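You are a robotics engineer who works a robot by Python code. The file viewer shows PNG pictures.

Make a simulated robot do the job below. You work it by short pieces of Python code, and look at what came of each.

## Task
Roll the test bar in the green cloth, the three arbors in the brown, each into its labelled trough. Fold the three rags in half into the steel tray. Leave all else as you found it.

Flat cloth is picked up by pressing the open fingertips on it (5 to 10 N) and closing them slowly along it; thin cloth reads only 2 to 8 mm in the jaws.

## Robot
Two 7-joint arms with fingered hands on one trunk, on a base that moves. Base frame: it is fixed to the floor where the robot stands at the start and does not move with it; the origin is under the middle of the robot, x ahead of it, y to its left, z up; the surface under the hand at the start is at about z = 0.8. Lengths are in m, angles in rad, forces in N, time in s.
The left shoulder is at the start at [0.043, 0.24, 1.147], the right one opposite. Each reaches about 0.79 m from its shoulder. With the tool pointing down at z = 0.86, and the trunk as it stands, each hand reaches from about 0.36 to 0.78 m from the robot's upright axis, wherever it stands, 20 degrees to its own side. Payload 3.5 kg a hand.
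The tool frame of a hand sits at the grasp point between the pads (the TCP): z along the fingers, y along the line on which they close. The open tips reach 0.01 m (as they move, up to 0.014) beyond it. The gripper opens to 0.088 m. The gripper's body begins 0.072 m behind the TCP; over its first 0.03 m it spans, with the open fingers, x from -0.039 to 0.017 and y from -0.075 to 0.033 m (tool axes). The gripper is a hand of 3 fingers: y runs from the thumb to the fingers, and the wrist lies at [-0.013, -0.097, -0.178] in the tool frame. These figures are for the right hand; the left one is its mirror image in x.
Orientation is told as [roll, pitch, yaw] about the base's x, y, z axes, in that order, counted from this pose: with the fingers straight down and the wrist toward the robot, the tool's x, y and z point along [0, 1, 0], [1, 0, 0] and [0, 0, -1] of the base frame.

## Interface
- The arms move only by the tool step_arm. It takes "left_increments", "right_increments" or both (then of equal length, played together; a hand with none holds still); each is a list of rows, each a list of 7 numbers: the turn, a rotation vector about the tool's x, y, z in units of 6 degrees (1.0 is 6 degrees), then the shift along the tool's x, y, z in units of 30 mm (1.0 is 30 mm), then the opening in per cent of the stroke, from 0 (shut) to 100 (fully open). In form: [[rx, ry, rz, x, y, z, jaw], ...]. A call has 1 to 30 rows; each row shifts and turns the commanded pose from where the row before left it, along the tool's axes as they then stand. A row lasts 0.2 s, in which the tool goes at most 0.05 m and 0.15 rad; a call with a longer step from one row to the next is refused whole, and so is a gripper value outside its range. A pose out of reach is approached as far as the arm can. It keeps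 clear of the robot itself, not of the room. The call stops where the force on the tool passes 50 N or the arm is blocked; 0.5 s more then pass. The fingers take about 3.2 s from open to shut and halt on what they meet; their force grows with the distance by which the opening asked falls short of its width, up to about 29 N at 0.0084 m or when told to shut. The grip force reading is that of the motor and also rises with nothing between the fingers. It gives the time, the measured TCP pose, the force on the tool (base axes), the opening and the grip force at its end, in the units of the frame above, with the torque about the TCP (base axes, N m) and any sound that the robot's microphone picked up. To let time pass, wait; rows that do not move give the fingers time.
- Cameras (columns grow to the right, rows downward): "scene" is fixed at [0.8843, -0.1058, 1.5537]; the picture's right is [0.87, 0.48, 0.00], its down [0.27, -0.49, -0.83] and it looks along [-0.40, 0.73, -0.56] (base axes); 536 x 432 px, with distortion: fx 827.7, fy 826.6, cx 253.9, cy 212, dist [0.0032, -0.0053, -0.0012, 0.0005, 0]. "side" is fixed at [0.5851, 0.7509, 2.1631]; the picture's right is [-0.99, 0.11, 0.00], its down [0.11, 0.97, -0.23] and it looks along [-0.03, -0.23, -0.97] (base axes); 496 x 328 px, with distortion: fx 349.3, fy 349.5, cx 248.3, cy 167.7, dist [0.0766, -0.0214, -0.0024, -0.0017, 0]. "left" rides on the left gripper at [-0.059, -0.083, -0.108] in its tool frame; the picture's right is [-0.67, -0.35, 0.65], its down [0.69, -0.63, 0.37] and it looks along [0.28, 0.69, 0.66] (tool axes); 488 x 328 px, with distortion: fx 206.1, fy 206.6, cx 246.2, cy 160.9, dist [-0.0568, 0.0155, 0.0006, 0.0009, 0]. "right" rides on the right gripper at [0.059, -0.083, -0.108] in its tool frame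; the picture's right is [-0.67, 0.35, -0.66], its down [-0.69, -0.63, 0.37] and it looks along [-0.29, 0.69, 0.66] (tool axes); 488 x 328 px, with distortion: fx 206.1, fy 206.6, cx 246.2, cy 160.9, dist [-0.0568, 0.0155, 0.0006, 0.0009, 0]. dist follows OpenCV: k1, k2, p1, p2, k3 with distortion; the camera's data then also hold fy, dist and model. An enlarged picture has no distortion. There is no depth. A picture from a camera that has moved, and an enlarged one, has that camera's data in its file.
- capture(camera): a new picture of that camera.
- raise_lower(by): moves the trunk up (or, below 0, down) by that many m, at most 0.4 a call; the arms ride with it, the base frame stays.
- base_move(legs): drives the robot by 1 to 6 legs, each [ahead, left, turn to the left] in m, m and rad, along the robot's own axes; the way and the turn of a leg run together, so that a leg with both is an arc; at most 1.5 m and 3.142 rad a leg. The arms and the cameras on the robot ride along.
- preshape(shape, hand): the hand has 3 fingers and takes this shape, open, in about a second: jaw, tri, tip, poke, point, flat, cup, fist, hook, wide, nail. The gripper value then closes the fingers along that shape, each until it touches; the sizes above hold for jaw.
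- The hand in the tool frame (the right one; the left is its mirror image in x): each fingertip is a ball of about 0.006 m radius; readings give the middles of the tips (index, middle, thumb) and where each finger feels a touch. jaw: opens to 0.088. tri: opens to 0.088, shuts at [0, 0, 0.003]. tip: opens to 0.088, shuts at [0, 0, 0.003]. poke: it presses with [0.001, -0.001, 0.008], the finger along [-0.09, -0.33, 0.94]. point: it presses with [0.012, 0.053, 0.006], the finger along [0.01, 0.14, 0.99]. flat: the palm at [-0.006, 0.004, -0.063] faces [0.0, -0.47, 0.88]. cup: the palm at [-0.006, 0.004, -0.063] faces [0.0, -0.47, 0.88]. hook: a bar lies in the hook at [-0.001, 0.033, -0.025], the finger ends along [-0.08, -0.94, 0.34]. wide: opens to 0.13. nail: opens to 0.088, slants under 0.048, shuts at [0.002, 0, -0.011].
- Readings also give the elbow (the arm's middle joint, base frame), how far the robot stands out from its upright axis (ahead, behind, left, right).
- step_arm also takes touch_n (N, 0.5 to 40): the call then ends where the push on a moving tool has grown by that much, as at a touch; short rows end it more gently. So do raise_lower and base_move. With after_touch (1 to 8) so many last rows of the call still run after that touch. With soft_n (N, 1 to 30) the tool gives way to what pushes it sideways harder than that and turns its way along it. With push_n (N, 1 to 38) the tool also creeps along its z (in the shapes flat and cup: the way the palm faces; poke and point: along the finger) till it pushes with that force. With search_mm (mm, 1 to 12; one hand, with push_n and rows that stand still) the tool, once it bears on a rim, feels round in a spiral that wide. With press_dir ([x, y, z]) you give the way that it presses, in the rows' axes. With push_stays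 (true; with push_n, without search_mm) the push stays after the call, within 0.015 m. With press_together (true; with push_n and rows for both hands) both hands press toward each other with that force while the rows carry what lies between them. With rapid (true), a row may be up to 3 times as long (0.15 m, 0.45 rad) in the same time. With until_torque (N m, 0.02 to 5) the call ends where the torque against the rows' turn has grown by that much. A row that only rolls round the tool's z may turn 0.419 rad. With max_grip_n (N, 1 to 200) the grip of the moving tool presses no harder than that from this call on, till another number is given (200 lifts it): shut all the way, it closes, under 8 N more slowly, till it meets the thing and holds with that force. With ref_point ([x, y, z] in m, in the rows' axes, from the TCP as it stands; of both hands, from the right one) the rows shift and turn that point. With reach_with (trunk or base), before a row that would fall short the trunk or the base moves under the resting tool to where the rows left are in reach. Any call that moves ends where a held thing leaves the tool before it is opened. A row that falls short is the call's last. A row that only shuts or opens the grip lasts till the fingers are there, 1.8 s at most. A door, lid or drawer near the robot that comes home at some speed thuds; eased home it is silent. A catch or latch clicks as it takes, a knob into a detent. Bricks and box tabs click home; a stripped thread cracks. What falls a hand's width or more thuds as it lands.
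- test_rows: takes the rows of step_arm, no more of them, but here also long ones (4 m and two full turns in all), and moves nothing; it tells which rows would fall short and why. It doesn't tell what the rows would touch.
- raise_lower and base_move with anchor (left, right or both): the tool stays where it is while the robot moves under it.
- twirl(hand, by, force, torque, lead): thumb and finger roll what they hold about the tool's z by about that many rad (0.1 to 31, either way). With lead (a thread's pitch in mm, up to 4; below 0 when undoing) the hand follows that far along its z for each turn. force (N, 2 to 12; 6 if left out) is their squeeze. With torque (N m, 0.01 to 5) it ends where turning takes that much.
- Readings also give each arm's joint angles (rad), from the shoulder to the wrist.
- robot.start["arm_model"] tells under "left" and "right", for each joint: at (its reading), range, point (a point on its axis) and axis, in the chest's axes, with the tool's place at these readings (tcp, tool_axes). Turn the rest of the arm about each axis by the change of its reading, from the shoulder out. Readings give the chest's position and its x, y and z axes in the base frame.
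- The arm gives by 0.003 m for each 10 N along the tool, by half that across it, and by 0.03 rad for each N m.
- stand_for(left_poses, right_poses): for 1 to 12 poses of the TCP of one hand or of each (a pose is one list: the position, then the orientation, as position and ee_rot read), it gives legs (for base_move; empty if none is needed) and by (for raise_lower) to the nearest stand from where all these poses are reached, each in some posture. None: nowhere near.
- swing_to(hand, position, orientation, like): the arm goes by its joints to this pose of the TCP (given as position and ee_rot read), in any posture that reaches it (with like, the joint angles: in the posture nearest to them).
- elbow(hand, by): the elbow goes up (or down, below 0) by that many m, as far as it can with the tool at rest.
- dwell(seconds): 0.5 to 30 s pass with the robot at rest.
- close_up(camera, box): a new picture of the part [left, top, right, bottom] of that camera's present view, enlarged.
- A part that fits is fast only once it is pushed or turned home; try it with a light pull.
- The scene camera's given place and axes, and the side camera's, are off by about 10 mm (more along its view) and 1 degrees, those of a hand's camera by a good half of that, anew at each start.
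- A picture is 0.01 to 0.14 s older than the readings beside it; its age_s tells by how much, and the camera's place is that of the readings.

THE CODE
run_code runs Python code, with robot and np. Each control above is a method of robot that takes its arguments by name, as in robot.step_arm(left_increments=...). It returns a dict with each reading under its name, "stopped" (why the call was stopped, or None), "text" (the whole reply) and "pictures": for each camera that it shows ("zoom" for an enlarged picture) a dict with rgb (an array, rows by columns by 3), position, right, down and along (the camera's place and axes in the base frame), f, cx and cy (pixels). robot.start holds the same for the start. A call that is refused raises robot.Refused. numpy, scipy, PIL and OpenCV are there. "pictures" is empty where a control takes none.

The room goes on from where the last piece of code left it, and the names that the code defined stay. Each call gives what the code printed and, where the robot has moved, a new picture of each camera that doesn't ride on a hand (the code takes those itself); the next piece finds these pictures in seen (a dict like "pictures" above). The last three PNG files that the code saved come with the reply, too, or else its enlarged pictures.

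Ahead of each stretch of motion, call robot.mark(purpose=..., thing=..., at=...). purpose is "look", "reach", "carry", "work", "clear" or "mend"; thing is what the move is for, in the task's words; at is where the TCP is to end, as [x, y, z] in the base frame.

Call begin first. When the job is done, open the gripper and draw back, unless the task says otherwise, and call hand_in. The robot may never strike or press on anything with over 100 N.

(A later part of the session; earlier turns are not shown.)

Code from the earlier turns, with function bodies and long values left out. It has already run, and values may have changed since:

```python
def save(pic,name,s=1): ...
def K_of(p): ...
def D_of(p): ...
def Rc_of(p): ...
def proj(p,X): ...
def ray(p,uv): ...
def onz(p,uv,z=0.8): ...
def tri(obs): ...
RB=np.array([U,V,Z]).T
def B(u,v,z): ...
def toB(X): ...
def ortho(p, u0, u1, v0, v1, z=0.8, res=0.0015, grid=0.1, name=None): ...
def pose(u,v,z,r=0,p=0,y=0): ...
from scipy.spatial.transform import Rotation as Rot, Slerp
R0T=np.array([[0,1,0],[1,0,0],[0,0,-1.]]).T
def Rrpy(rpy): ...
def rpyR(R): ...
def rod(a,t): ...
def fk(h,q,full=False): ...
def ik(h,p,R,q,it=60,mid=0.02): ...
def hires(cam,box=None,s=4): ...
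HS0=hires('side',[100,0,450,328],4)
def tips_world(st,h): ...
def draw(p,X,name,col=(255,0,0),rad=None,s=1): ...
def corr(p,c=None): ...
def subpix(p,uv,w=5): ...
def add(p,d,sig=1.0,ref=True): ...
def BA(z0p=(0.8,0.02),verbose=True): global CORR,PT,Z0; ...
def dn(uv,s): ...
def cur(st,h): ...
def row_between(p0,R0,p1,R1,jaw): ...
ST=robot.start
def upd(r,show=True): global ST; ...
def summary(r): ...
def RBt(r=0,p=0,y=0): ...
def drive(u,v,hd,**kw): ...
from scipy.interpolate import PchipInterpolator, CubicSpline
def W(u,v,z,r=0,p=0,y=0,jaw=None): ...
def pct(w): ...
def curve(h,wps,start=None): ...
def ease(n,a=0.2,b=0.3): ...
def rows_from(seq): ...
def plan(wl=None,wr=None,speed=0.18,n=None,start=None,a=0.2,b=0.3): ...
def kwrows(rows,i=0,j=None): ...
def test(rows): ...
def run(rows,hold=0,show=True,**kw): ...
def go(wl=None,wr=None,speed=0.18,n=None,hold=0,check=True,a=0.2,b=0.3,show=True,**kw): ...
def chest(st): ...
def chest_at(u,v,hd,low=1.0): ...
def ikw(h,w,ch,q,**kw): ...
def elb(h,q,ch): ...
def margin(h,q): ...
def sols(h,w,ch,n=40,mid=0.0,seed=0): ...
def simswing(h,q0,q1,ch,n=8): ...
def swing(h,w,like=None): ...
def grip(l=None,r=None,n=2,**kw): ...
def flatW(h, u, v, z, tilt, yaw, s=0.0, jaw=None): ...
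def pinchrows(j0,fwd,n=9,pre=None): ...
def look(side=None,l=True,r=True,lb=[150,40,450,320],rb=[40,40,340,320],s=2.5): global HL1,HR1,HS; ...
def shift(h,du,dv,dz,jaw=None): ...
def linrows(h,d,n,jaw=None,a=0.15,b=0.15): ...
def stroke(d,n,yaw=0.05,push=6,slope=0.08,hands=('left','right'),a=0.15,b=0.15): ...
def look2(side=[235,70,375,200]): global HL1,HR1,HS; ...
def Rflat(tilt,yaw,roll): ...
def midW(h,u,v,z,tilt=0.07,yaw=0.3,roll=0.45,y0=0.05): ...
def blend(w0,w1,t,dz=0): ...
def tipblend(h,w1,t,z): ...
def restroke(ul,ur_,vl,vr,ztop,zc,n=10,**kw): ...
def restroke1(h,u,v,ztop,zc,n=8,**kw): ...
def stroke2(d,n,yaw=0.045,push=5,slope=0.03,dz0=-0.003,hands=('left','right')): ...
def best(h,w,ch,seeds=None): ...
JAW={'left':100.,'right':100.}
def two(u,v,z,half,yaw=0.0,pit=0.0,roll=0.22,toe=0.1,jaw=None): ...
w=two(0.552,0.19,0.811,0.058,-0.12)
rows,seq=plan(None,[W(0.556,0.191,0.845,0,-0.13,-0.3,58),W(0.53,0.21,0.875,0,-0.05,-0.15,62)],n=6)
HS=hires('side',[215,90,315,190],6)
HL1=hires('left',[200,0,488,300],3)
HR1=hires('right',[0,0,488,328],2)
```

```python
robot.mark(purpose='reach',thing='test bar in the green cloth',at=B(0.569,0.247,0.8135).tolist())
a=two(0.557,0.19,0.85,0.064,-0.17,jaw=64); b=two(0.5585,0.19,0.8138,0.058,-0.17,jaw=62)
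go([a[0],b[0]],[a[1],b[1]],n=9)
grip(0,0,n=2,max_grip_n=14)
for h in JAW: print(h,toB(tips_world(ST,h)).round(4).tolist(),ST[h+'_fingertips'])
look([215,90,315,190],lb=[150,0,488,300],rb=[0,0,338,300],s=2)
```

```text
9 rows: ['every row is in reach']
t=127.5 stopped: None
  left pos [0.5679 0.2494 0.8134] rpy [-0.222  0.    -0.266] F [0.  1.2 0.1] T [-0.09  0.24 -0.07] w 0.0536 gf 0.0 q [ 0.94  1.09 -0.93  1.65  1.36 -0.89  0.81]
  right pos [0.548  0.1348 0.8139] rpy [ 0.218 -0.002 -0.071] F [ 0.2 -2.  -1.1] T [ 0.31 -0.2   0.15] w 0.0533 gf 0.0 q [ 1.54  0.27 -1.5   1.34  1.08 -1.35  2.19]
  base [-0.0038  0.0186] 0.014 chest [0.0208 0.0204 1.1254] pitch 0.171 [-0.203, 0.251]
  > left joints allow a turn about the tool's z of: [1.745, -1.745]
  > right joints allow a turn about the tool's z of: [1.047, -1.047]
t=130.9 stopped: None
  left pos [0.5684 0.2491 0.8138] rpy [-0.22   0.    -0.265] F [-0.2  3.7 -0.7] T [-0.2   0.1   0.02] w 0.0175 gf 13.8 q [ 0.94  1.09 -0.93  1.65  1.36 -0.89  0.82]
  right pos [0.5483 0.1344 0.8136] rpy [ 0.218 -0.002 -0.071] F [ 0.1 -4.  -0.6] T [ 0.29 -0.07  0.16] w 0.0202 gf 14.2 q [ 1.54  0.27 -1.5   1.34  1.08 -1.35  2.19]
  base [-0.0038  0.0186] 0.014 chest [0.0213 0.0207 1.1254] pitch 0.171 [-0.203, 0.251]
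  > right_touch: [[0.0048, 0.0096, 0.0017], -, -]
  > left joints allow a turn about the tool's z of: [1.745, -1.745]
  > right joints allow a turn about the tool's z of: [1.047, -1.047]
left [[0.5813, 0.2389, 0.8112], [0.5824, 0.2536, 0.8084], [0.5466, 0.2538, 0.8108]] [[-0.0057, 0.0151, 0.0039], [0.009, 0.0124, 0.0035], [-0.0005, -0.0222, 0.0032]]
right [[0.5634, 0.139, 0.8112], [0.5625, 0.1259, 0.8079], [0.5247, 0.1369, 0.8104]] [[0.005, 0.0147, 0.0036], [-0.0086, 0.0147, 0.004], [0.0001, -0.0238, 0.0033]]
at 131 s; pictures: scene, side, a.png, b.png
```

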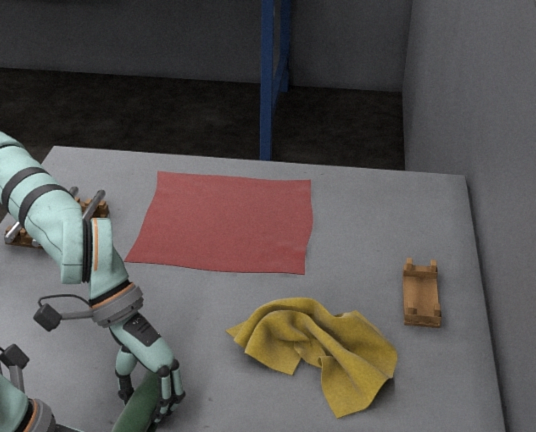

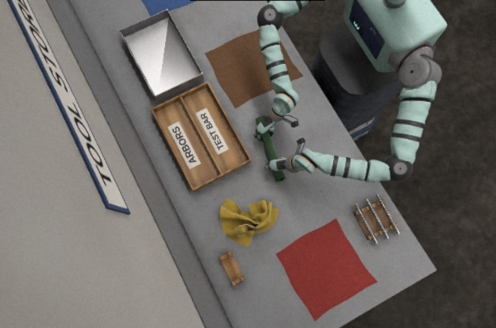

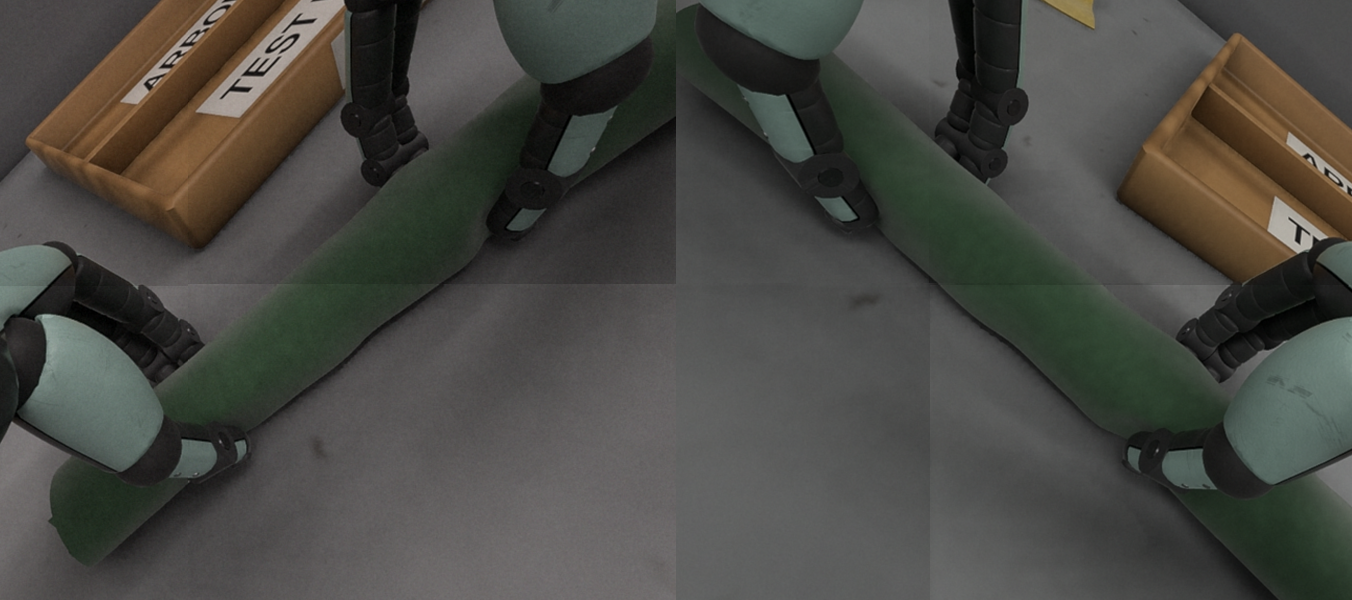

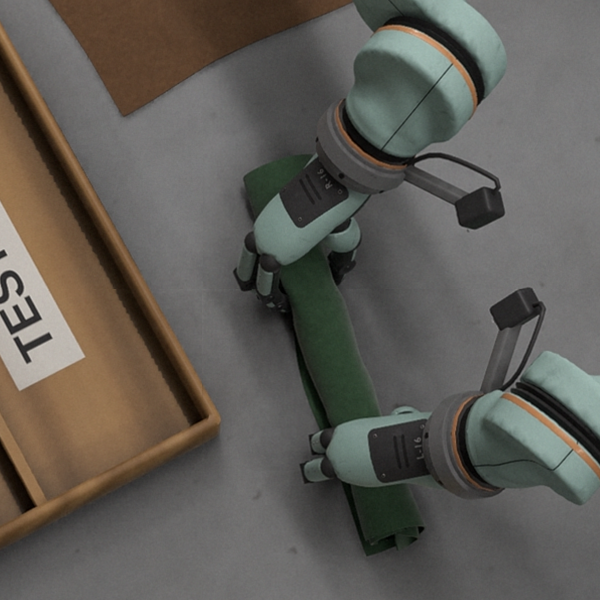

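```python
def rigid(wps,speed=0.12,n=None,a=0.2,b=0.3):
    # wps: (u,v,z of the hands' midpoint, yaw change, pitch change)
    pl,Rl=cur(ST,'left'); pr,Rr=cur(ST,'right'); c=(pl+pr)/2
    X=np.array([list(toB(c))+[0,0]]+[list(w) for w in wps],float)
    d=np.linalg.norm(np.diff(X[:,:3],axis=0),axis=1)+0.15*np.abs(np.diff(X[:,3:],axis=0)).sum(1)+1e-4; s=np.r_[0,np.cumsum(d)]; L=s[-1]
    f=PchipInterpolator(s/L,X)
    if n is None: n=int(np.ceil(L/speed/0.2*1.25))
    yaw0=np.arctan2(*(toB(pr-pl)[:2]*np.array([1,-1])))
    seq={'left':[],'right':[]}
    for t in ease(n,a,b):
        x=f(t); D=RB@(Rot.from_euler('z',yaw0+x[3])*Rot.from_euler('y',x[4])*Rot.from_euler('z',-yaw0)).as_matrix()@RB.T; cc=B(*x[:3])
        seq['left'].append((cc+D@(pl-c),D@Rl,JAW['left'])); seq['right'].append((cc+D@(pr-c),D@Rr,JAW['right']))
    return {h:rows_from(q) for h,q in seq.items()},seq
robot.mark(purpose='carry',thing='test bar in the green cloth',at=B(0.714,0.075,0.821).tolist())
rows,seq=rigid([(0.56,0.19,0.845,0.02,0),(0.60,0.14,0.888,0.1,-0.05),(0.70,0.04,0.888,0.18,-0.12),(0.732,0.018,0.862,0.19,-0.12),(0.714,0.017,0.8215,0.19,-0.05)],speed=0.11)
if test(rows):
    run(rows)
    for h in JAW: print(h,toB(tips_world(ST,h)).round(4).tolist(),ST[h+'_fingertips'])
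    look([150,75,290,190],lb=[150,0,488,300],rb=[0,0,338,300],s=2)
```

```text
23 rows: ['every row is in reach']
t=136.1 stopped: None
  left pos [0.7139 0.0736 0.8216] rpy [-0.22  -0.056 -0.074] F [ 0.6  4.2 -3.1] T [-0.12  0.11  0.02] w 0.0171 gf 14.7 q [ 1.34  0.38 -1.01  0.8   1.14 -0.9   0.97]
  right pos [ 0.7171 -0.0424  0.8218] rpy [ 0.213 -0.056  0.121] F [-0.2 -3.7 -4.8] T [ 0.14 -0.34 -0.11] w 0.0193 gf 14.2 q [ 1.46  0.49 -1.39  0.83  1.4  -0.72  0.96]
  base [-0.0038  0.0186] 0.014 chest [0.0226 0.0189 1.1257] pitch 0.172 [-0.203, 0.251]
  > right_touch: [[0.0057, 0.0098, 0.0027], -, -]
  > left joints allow a turn about the tool's z of: [0.349, -0.698]
  > right joints allow a turn about the tool's z of: [0.698, -0.175]
left [[0.7286, 0.0661, 0.8199], [0.7271, 0.0807, 0.8169], [0.6918, 0.074, 0.8173]] [[-0.0057, 0.0151, 0.0039], [0.009, 0.0124, 0.0035], [-0.0005, -0.0222, 0.0032]]
right [[0.7312, -0.035, 0.8202], [0.732, -0.0499, 0.8174], [0.6936, -0.0444, 0.8173]] [[0.005, 0.0147, 0.0036], [-0.0101, 0.0136, 0.0031], [0.0001, -0.0238, 0.0033]]
at 136 s; pictures: scene, side, a.png, b.png
```

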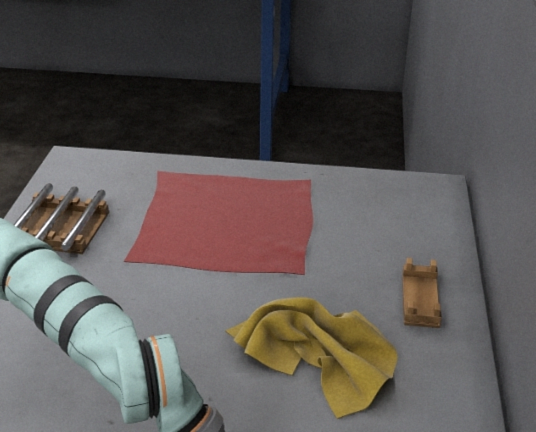

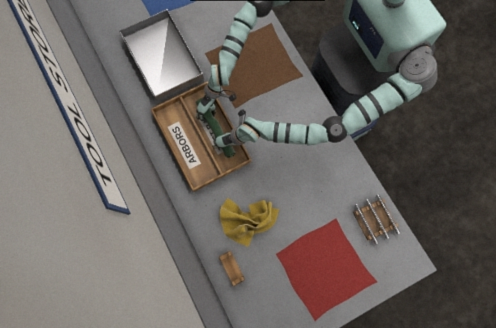

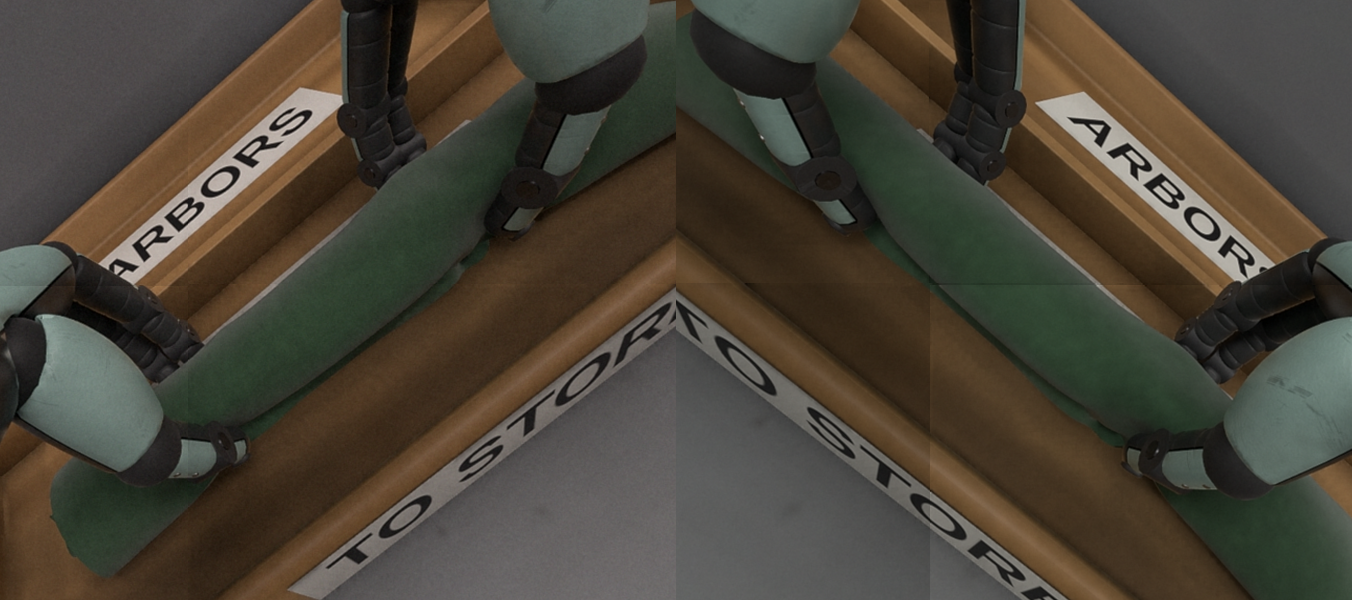

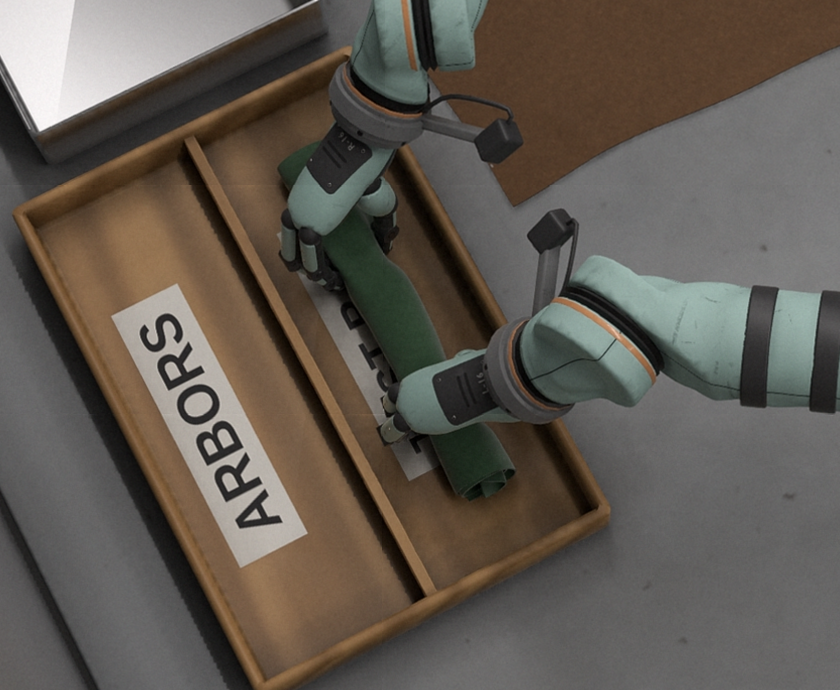

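```python
robot.mark(purpose='clear',thing='test bar in the green cloth',at=B(0.66,0.13,0.90).tolist())
rows={h:linrows(h,(0,0,-0.0025),2,0,0,0)+[[0,0,0,0,0,0,j] for j in (26,34,42,50,52)] for h in JAW}
run(rows,show=False)
print([toB(ST[h+'_ft_force']).round(1) for h in JAW])
go([shift('left',-0.002,0.002,0.045,54),W(0.64,0.17,0.905,-0.1,-0.05,0,50)],[shift('right',-0.002,-0.002,0.045,54),W(0.62,-0.15,0.91,0.1,-0.05,0,50)],speed=0.17,b=0.15)
look([150,75,290,190],lb=[150,0,488,300],rb=[0,0,338,300],s=2)
```

```text
[array([ 0.4,  0.4, -0.9]), array([-1.1, -0.7, -1. ])]
9 rows: ['every row is in reach']
t=142.6 stopped: None
  left pos [0.6391 0.1704 0.9055] rpy [-0.094 -0.042 -0.001] F [-0.3 -0.1 -2.1] T [-0.04 -0.12  0.04] w 0.0446 gf 0.0 q [ 1.28  0.84 -0.98  1.54  1.22 -1.36  1.4 ]
  right pos [ 0.6194 -0.149   0.9107] rpy [ 0.105 -0.044  0.003] F [-1.  -1.3 -1.1] T [ 0.25 -0.11 -0.02] w 0.0445 gf 0.0 q [ 1.54  1.06 -1.44  1.69  1.27 -1.09  1.56]
  base [-0.0038  0.0186] 0.014 chest [0.021  0.0188 1.1259] pitch 0.171 [-0.203, 0.251]
  > left joints allow a turn about the tool's z of: [1.745, -1.396]
  > right joints allow a turn about the tool's z of: [1.745, -1.92]
at 143 s; pictures: scene, side, a.png, b.png
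```

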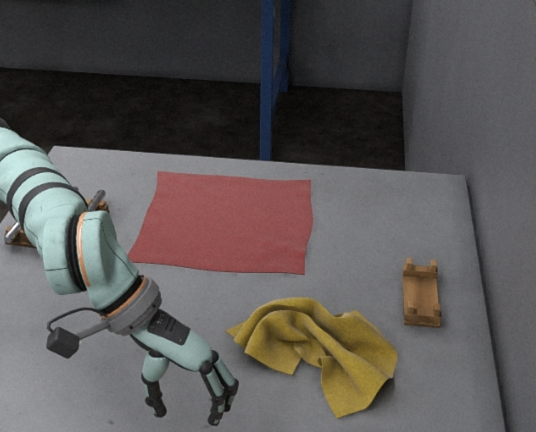

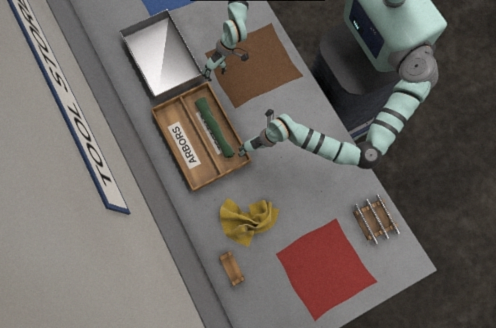

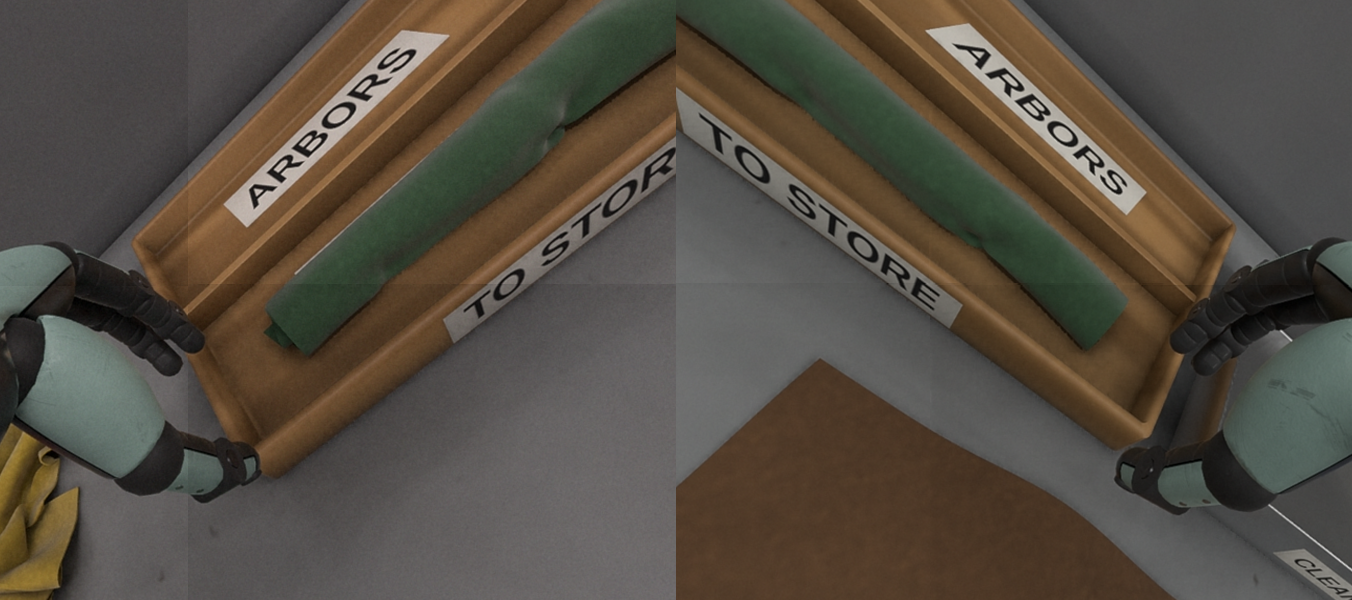

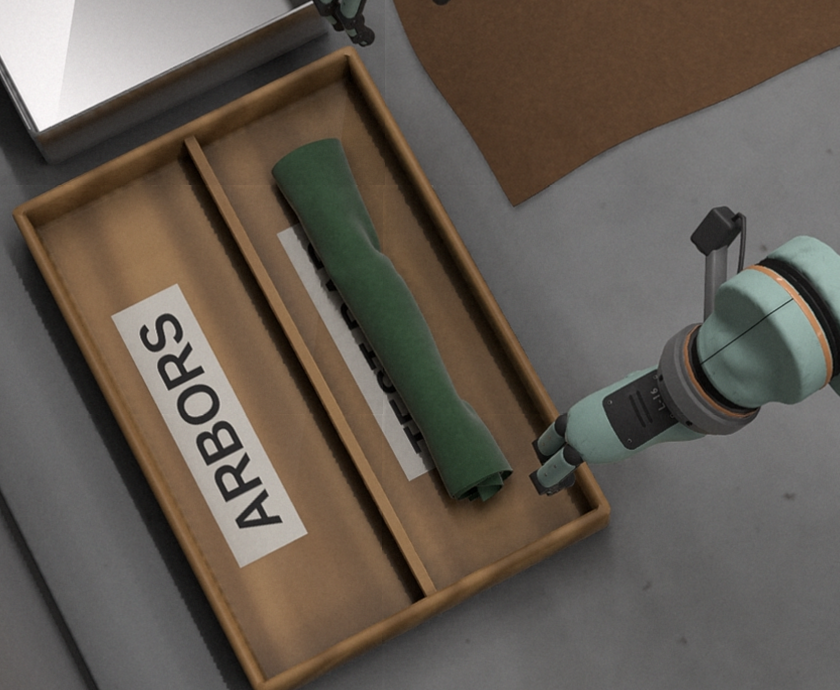

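```python
robot.mark(purpose='reach',thing='first arbor',at=B(0.373,0.615,0.825).tolist())
drive(-0.10,-0.035,0.012)
ARB=[(0.373,0.6148),(0.3258,0.6175),(0.2805,0.620)]; AY=-0.052
wl=[W(0.42,0.50,0.90,0,0,-0.04,34),W(0.368,0.612,0.868,0,0,AY,30)]
wr=[W(0.36,-0.43,0.90,0,0,0,40)]
go(wl,wr,speed=0.22)
HL1=hires('left',[120,40,440,320],3)
draw(corr(HL1),[B(0.3688,0.5369,0.8227),B(0.377,0.6921,0.8227),B(0.3217,0.5397,0.8227),B(0.3298,0.6948,0.8227),B(0.2766,0.5421,0.8227)],'a.png',rad=0.005)
HR1=hires('right',[0,0,488,328],2); save(HR1,'c.png')
ortho(corr(HS0),0.22,0.66,-0.40,0.0,z=0.802,res=0.0006,grid=0.05,name='b.png');
```

```text
t=144.4 stopped: None
  left pos [0.5443 0.1182 0.9053] rpy [-0.094 -0.042  0.002] F [ 0.5  0.9 -1.1] T [-0.2   0.09 -0.08] w 0.0446 gf 0.1 q [ 1.28  0.84 -0.98  1.53  1.22 -1.36  1.4 ]
  right pos [ 0.526  -0.2012  0.9108] rpy [ 0.101 -0.044  0.006] F [-1.3 -2.1 -1. ] T [ 0.29 -0.23  0.18] w 0.0445 gf 0.0 q [ 1.54  1.06 -1.44  1.68  1.27 -1.1   1.56]
  base [-0.096  -0.0377] 0.011 chest [-0.0738 -0.0355  1.1259] pitch 0.17 [-0.204, 0.251]
16 rows: ['every row is in reach']
t=148.8 stopped: None
  left pos [0.3694 0.6125 0.8666] rpy [-0.004  0.    -0.05 ] F [-0.8 -0.3 -2.2] T [-0.01 -0.11  0.11] w 0.029 gf 0.0 q [ 0.45  1.61 -0.62  1.12  2.39 -0.83 -0.44]
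  right pos [ 0.3598 -0.4297  0.9001] rpy [0.003 0.    0.003] F [-1.3 -1.7  0.1] T [ 0.35 -0.12 -0.01] w 0.0367 gf 0.0 q [ 1.26  1.87 -1.46  2.15  1.21 -0.72  1.17]
  base [-0.0958 -0.0375] 0.011 chest [-0.0755 -0.0346  1.1263] pitch 0.168 [-0.204, 0.251]
  > left joints allow a turn about the tool's z of: [0.524, -0.349]
  > right joints allow a turn about the tool's z of: [1.396, -0.175]
at 149 s; pictures: scene, side, a.png, c.png, b.png
```

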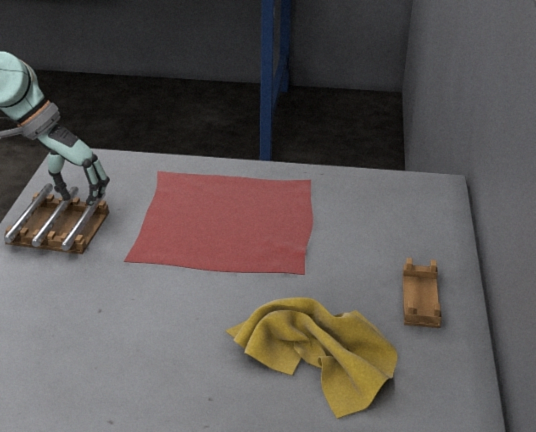

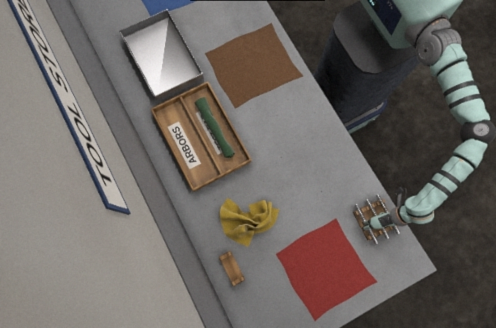

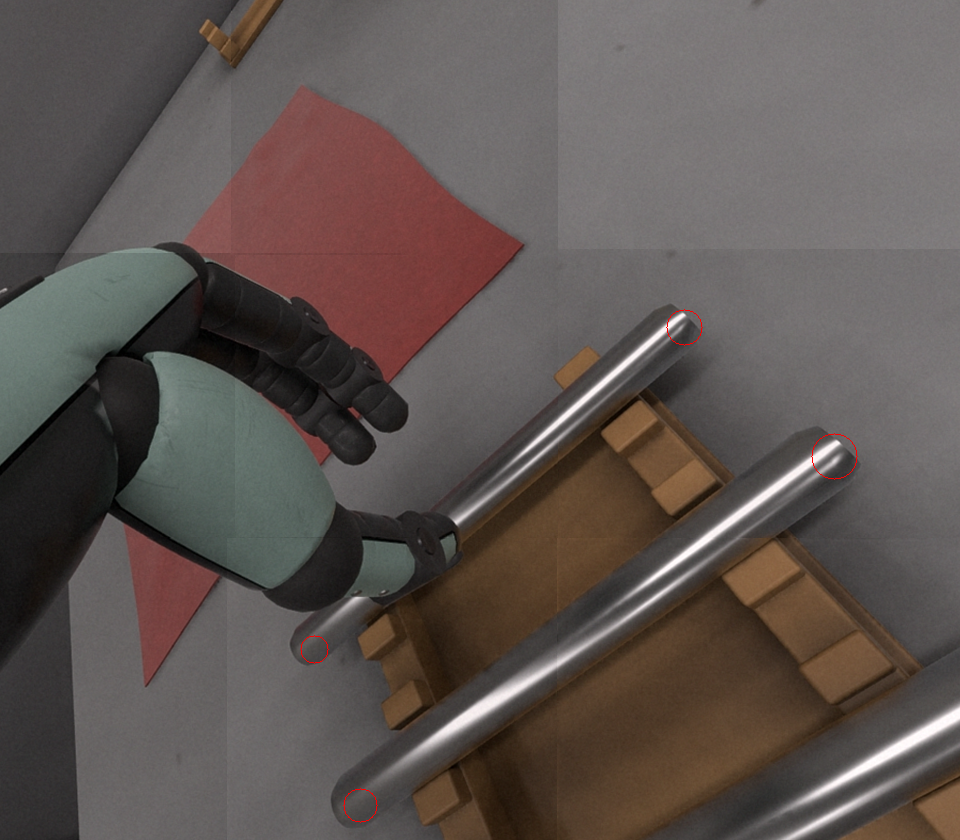

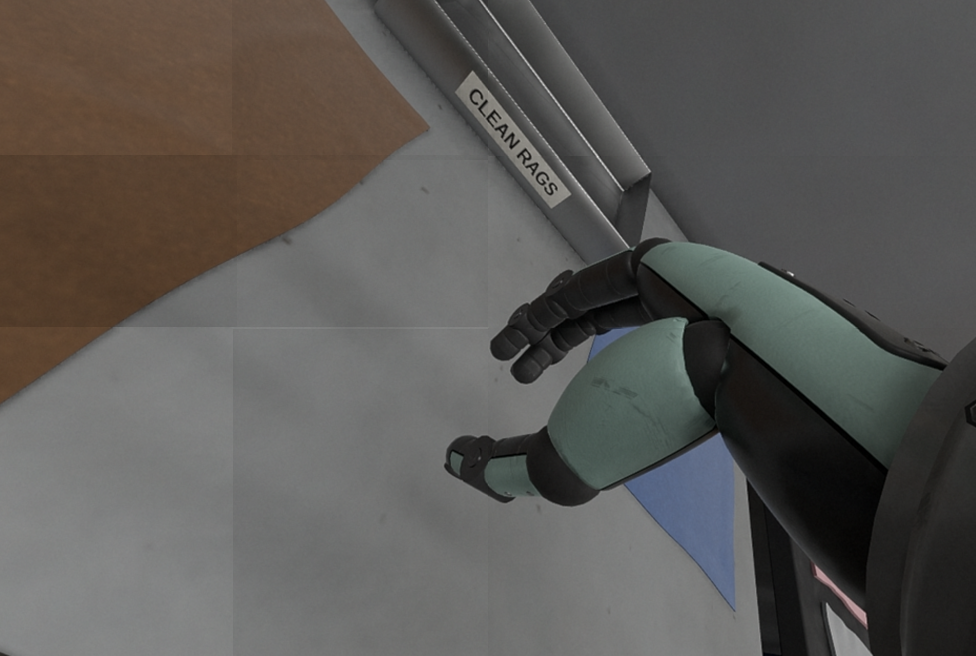

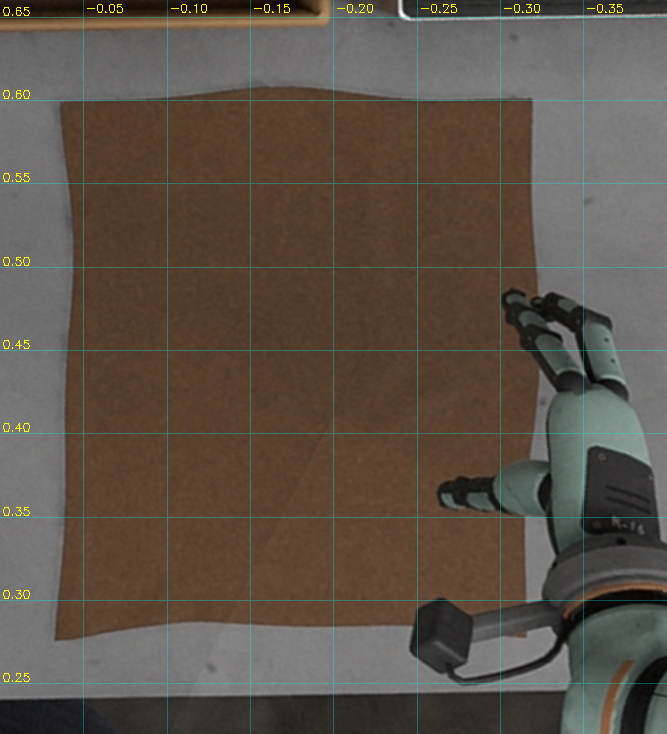

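```python
go([W(0.3728,0.616,0.8243,0,0,AY,24)],None,n=5,check=False,show=False)
grip(l=0,n=2,max_grip_n=8); print(ST['left_fingertips'])
robot.mark(purpose='carry',thing='first arbor',at=B(0.417,-0.178,0.812).tolist())
go([W(0.3728,0.615,0.845,0,0,AY),W(0.375,0.57,0.875,0,0,-0.03)],None,n=6,check=False,b=0.1); print(ST['left_fingertips'])
HL1=hires('left',[100,0,488,328],2.5); save(HL1,'a.png')
HS=hires('side',[325,160,415,240],6); save(HS,'b.png',1.5)
HC=hires('scene',[0,100,160,280],4); save(HC,'c.png')
```

```text
t=151.6 stopped: None
  left pos [0.3722 0.6164 0.8239] rpy [ 0.002  0.002 -0.05 ] F [-0.2  0.7 -2.1] T [-0.08 -0.   -0.04] w 0.0085 gf 8.2 q [ 0.47  1.5  -0.63  1.03  2.34 -0.81 -0.5 ]
  right pos [ 0.3597 -0.429   0.9001] rpy [0.003 0.    0.003] F [-1.4 -1.8  0.2] T [ 0.33 -0.16  0.06] w 0.0367 gf 0.1 q [ 1.26  1.87 -1.46  2.16  1.21 -0.72  1.18]
  base [-0.0958 -0.0375] 0.011 chest [-0.0754 -0.0342  1.1263] pitch 0.168 [-0.204, 0.251]
  > left_touch: [[-0.005, 0.0052, 0.0011], [0.0088, 0.0058, 0.0005], [-0.0004, -0.0071, 0.0012]]
  > left joints allow a turn about the tool's z of: [0.524, -0.349]
[[-0.0046, 0.0082, 0.0028], [0.0082, 0.0092, 0.0032], [-0.0002, -0.0103, 0.0013]]
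t=153.2 stopped: None
  left pos [0.3751 0.5695 0.8759] rpy [ 0.003 -0.004 -0.032] F [ 0.   1.7 -4.2] T [-0.33 -0.04 -0.02] w 0.0083 gf 7.6 q [ 0.44  1.7  -0.65  1.36  2.23 -0.68 -0.23]
  right pos [ 0.3599 -0.4294  0.8998] rpy [0.003 0.    0.003] F [-1.4 -1.8  0.1] T [ 0.36 -0.18  0.05] w 0.0367 gf 0.1 q [ 1.26  1.87 -1.46  2.16  1.21 -0.72  1.18]
  base [-0.0958 -0.0375] 0.011 chest [-0.0754 -0.0346  1.1263] pitch 0.169 [-0.204, 0.251]
  > left_touch: [[-0.005, 0.0052, -0.0004], [0.0086, 0.0056, 0.0003], [-0.0006, -0.0064, -0.0017]]
  > left joints allow a turn about the tool's z of: [1.047, -0.175]
[[-0.0046, 0.0082, 0.0028], [0.0082, 0.0092, 0.0032], [-0.0002, -0.0103, 0.0013]]
at 153 s; pictures: scene, side, a.png, b.png, c.png
```

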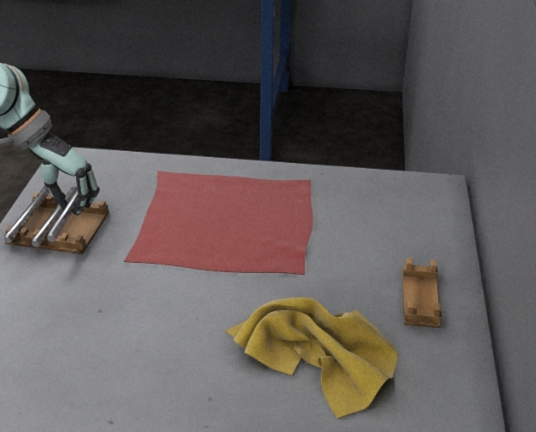

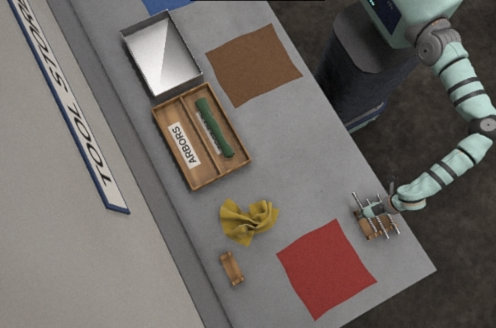

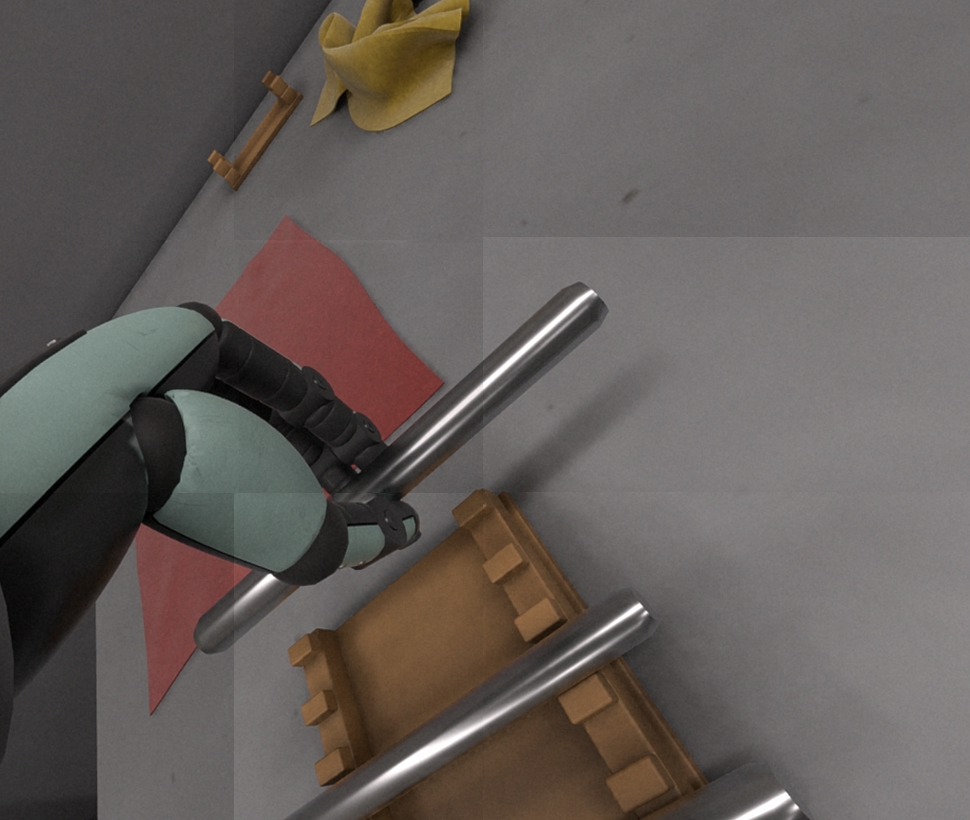

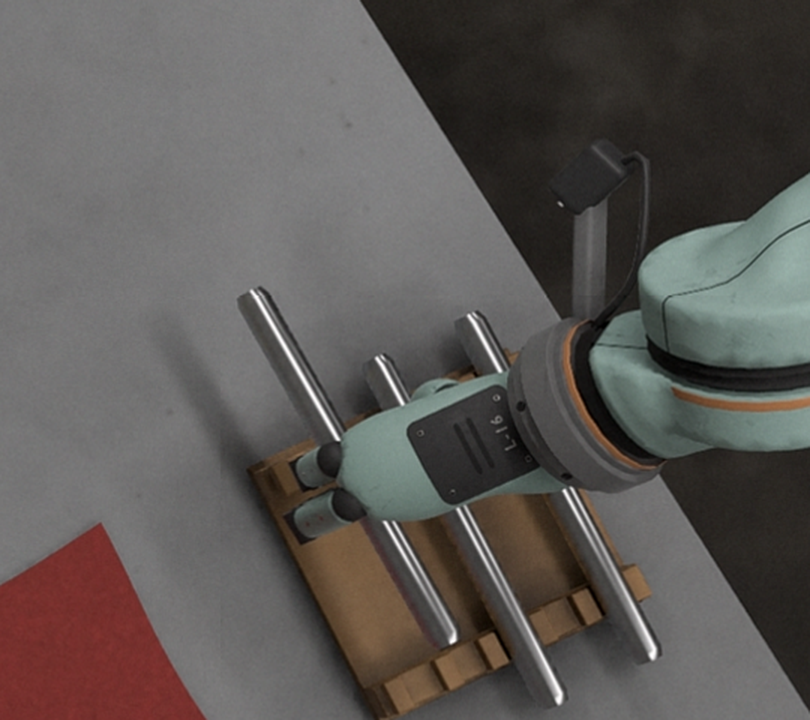

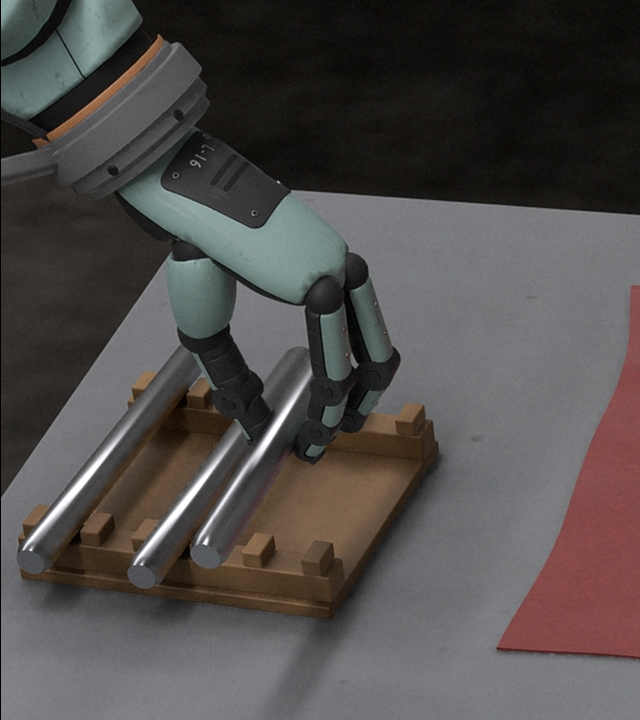

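```python
A_,e1=tri([(corr(HL1),(593,302)),(corr(HS),dn((253,296),1.5)),(corr(HC),(205,555))]); B_,e2=tri([(corr(HL1),(205,640)),(corr(HS),dn((451,641),1.5))])
p,R=cur(ST,'left'); a=R.T@(A_-p); b=R.T@(B_-p); print(a,b,e1,e2,np.linalg.norm(a-b))
AH=(a+b)/2; AD=(b-a)/np.linalg.norm(b-a); print(AH,AD)
def place_arbor(u,AH,AD,v=-0.177,zt=0.8118):
    R=RBt(0,0,0.0)@Rot.align_vectors([[1,0,0]],[AD])[0].as_matrix()
    pl=B(u,v,0)-R@AH; pl[2]=zt
    return [(pl+B(0.0,0.25,0.07),R,None),(pl+B(0,0.03,0.04),R,None),(pl,R,None)]
wl=place_arbor(0.417,AH,AD); print(toB(wl[-1][0]),rpyR(RB.T@wl[-1][1]))
rows,seq=plan(wl,speed=0.22,a=0.1,b=0.35); test(rows)
```

```text
[-0.0801 -0.0013  0.002 ] [ 0.0774 -0.0009 -0.0093] [array([-0.1,  2.6]), array([-1.3, -0.8]), array([-0.2, -1.6])] [array([ 0.3, -0.6]), array([0.3, 0.1])] 0.15794712737793953
[-0.0014 -0.0011 -0.0037] [ 0.9974  0.0027 -0.0715]
[ 0.4181 -0.1759  0.8118] [-0.0716  0.0001  0.0027]
23 rows: ['every row is in reach']
at 153 s; pictures: scene, side
```

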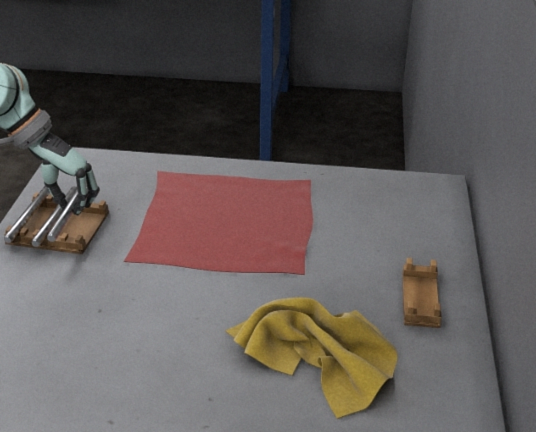

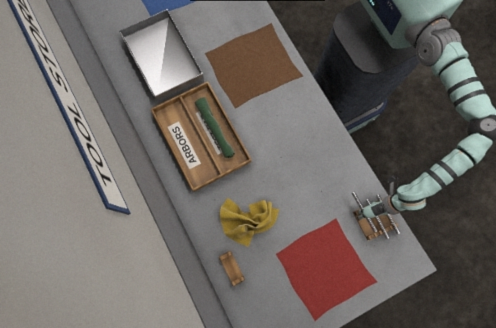

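```python
AD=np.array([1,0.003,-0.035]); AD/=np.linalg.norm(AD); AH=np.array([-0.0014,-0.001,-0.001])
rows,seq=plan(place_arbor(0.417,AH,AD),speed=0.22,a=0.1,b=0.35)
run(rows,hold=1); print(ST['left_fingertips'],toB(tips_world(ST,'left')))
HL1=hires('left',[100,0,488,328],2); save(HL1,'a.png')
HR1=hires('right',[0,0,300,260],2.5); save(HR1,'c.png')
```

```text
t=158.9 stopped: None
  left pos [ 0.4167 -0.1753  0.8127] rpy [-0.038  0.    -0.004] F [-1.  -0.4 -2.2] T [0.01 0.01 0.16] w 0.0023 gf 8.3 q [ 1.36  0.05 -1.22  1.25  1.   -1.71  2.  ]
  right pos [ 0.36   -0.4308  0.8993] rpy [0.005 0.    0.003] F [-1.2 -1.6 -0.5] T [ 0.33 -0.23 -0.01] w 0.0367 gf 0.2 q [ 1.26  1.87 -1.46  2.16  1.21 -0.72  1.18]
  base [-0.0958 -0.0375] 0.011 chest [-0.0745 -0.0374  1.1266] pitch 0.169 [-0.204, 0.251]
  > left_touch: [[-0.0059, 0.0056, -0.0053], [0.0094, 0.0067, -0.005], [-0.0015, -0.0061, -0.0047]]
  > left joints allow a turn about the tool's z of: [1.92, -0.698]
[[-0.0062, 0.0053, 0.0044], [0.0101, 0.0033, 0.0017], [0.0002, -0.006, 0.0024]] [[ 0.422  -0.1817  0.8085]
 [ 0.42   -0.1653  0.8106]
 [ 0.4107 -0.1752  0.8103]]
at 159 s; pictures: scene, side, a.png, c.png
```

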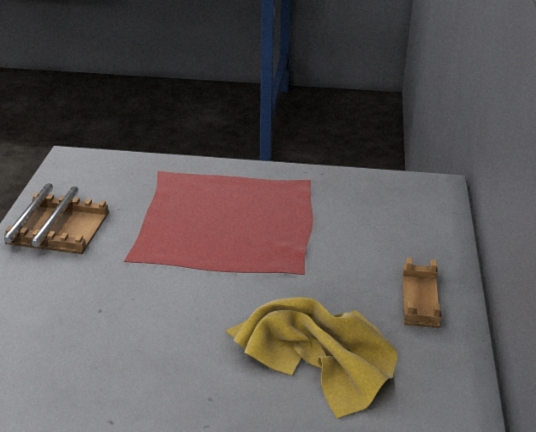

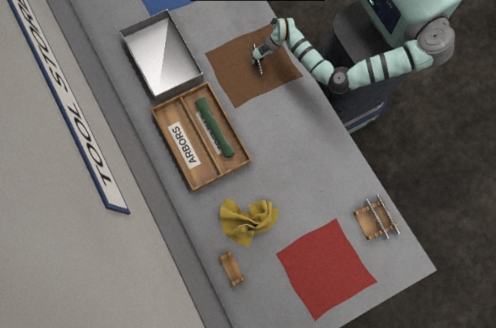

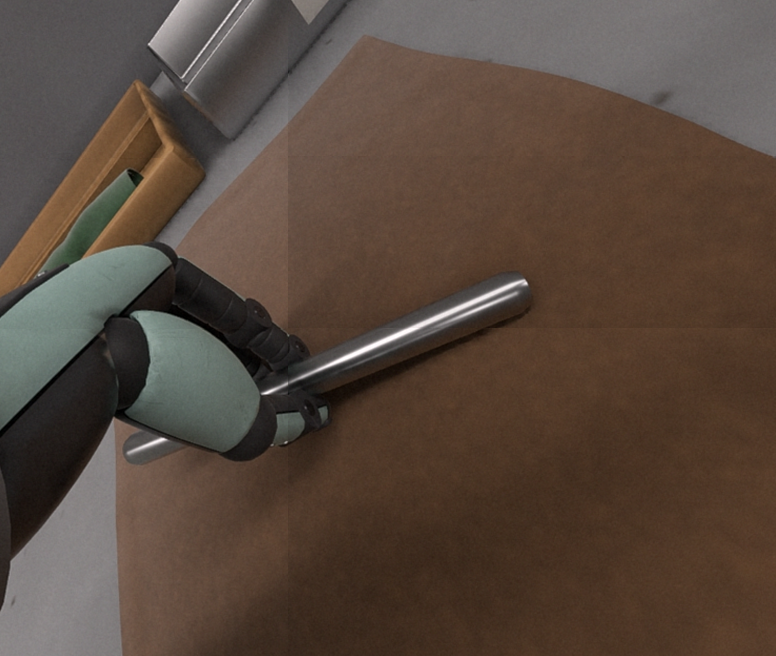

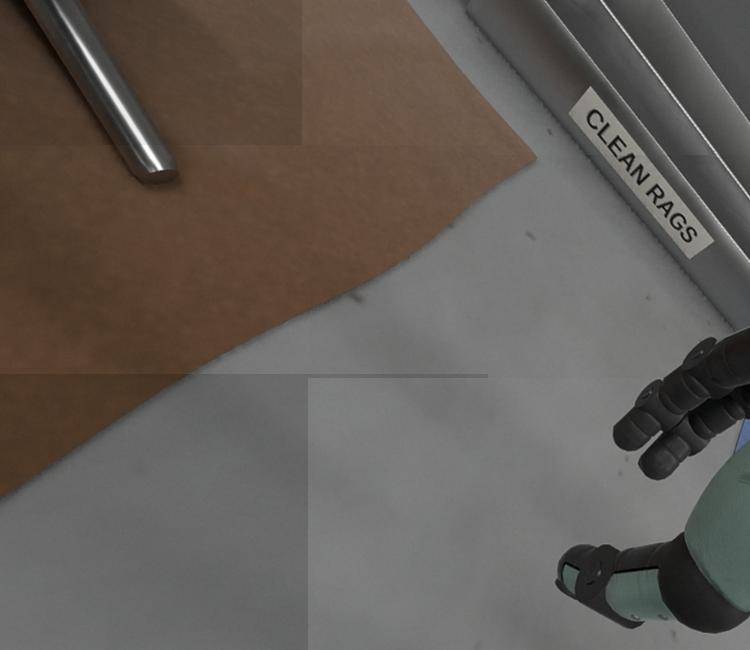

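```python
HS=hires('side',[215,20,300,100],6); save(HS,'b.png',2)
print(toB(onz(corr(HL1),[(522,291)],0.807)),toB(onz(corr(HR1),[(158,174)],0.807)),tri([(corr(HL1),(524,291)),(corr(HR1),(158,175))]))
ortho(corr(HS),0.3,0.55,-0.35,0.0,z=0.815,res=0.0004,grid=0.05,name='a.png');
```

```text
[[ 0.3948 -0.2539  0.807 ]] [[ 0.3962 -0.2552  0.807 ]] (array([ 0.4615, -0.0937,  0.8052]), [array([-1.6, -1.7]), array([-1.8,  1.1])])
at 159 s; pictures: b.png, a.png
```

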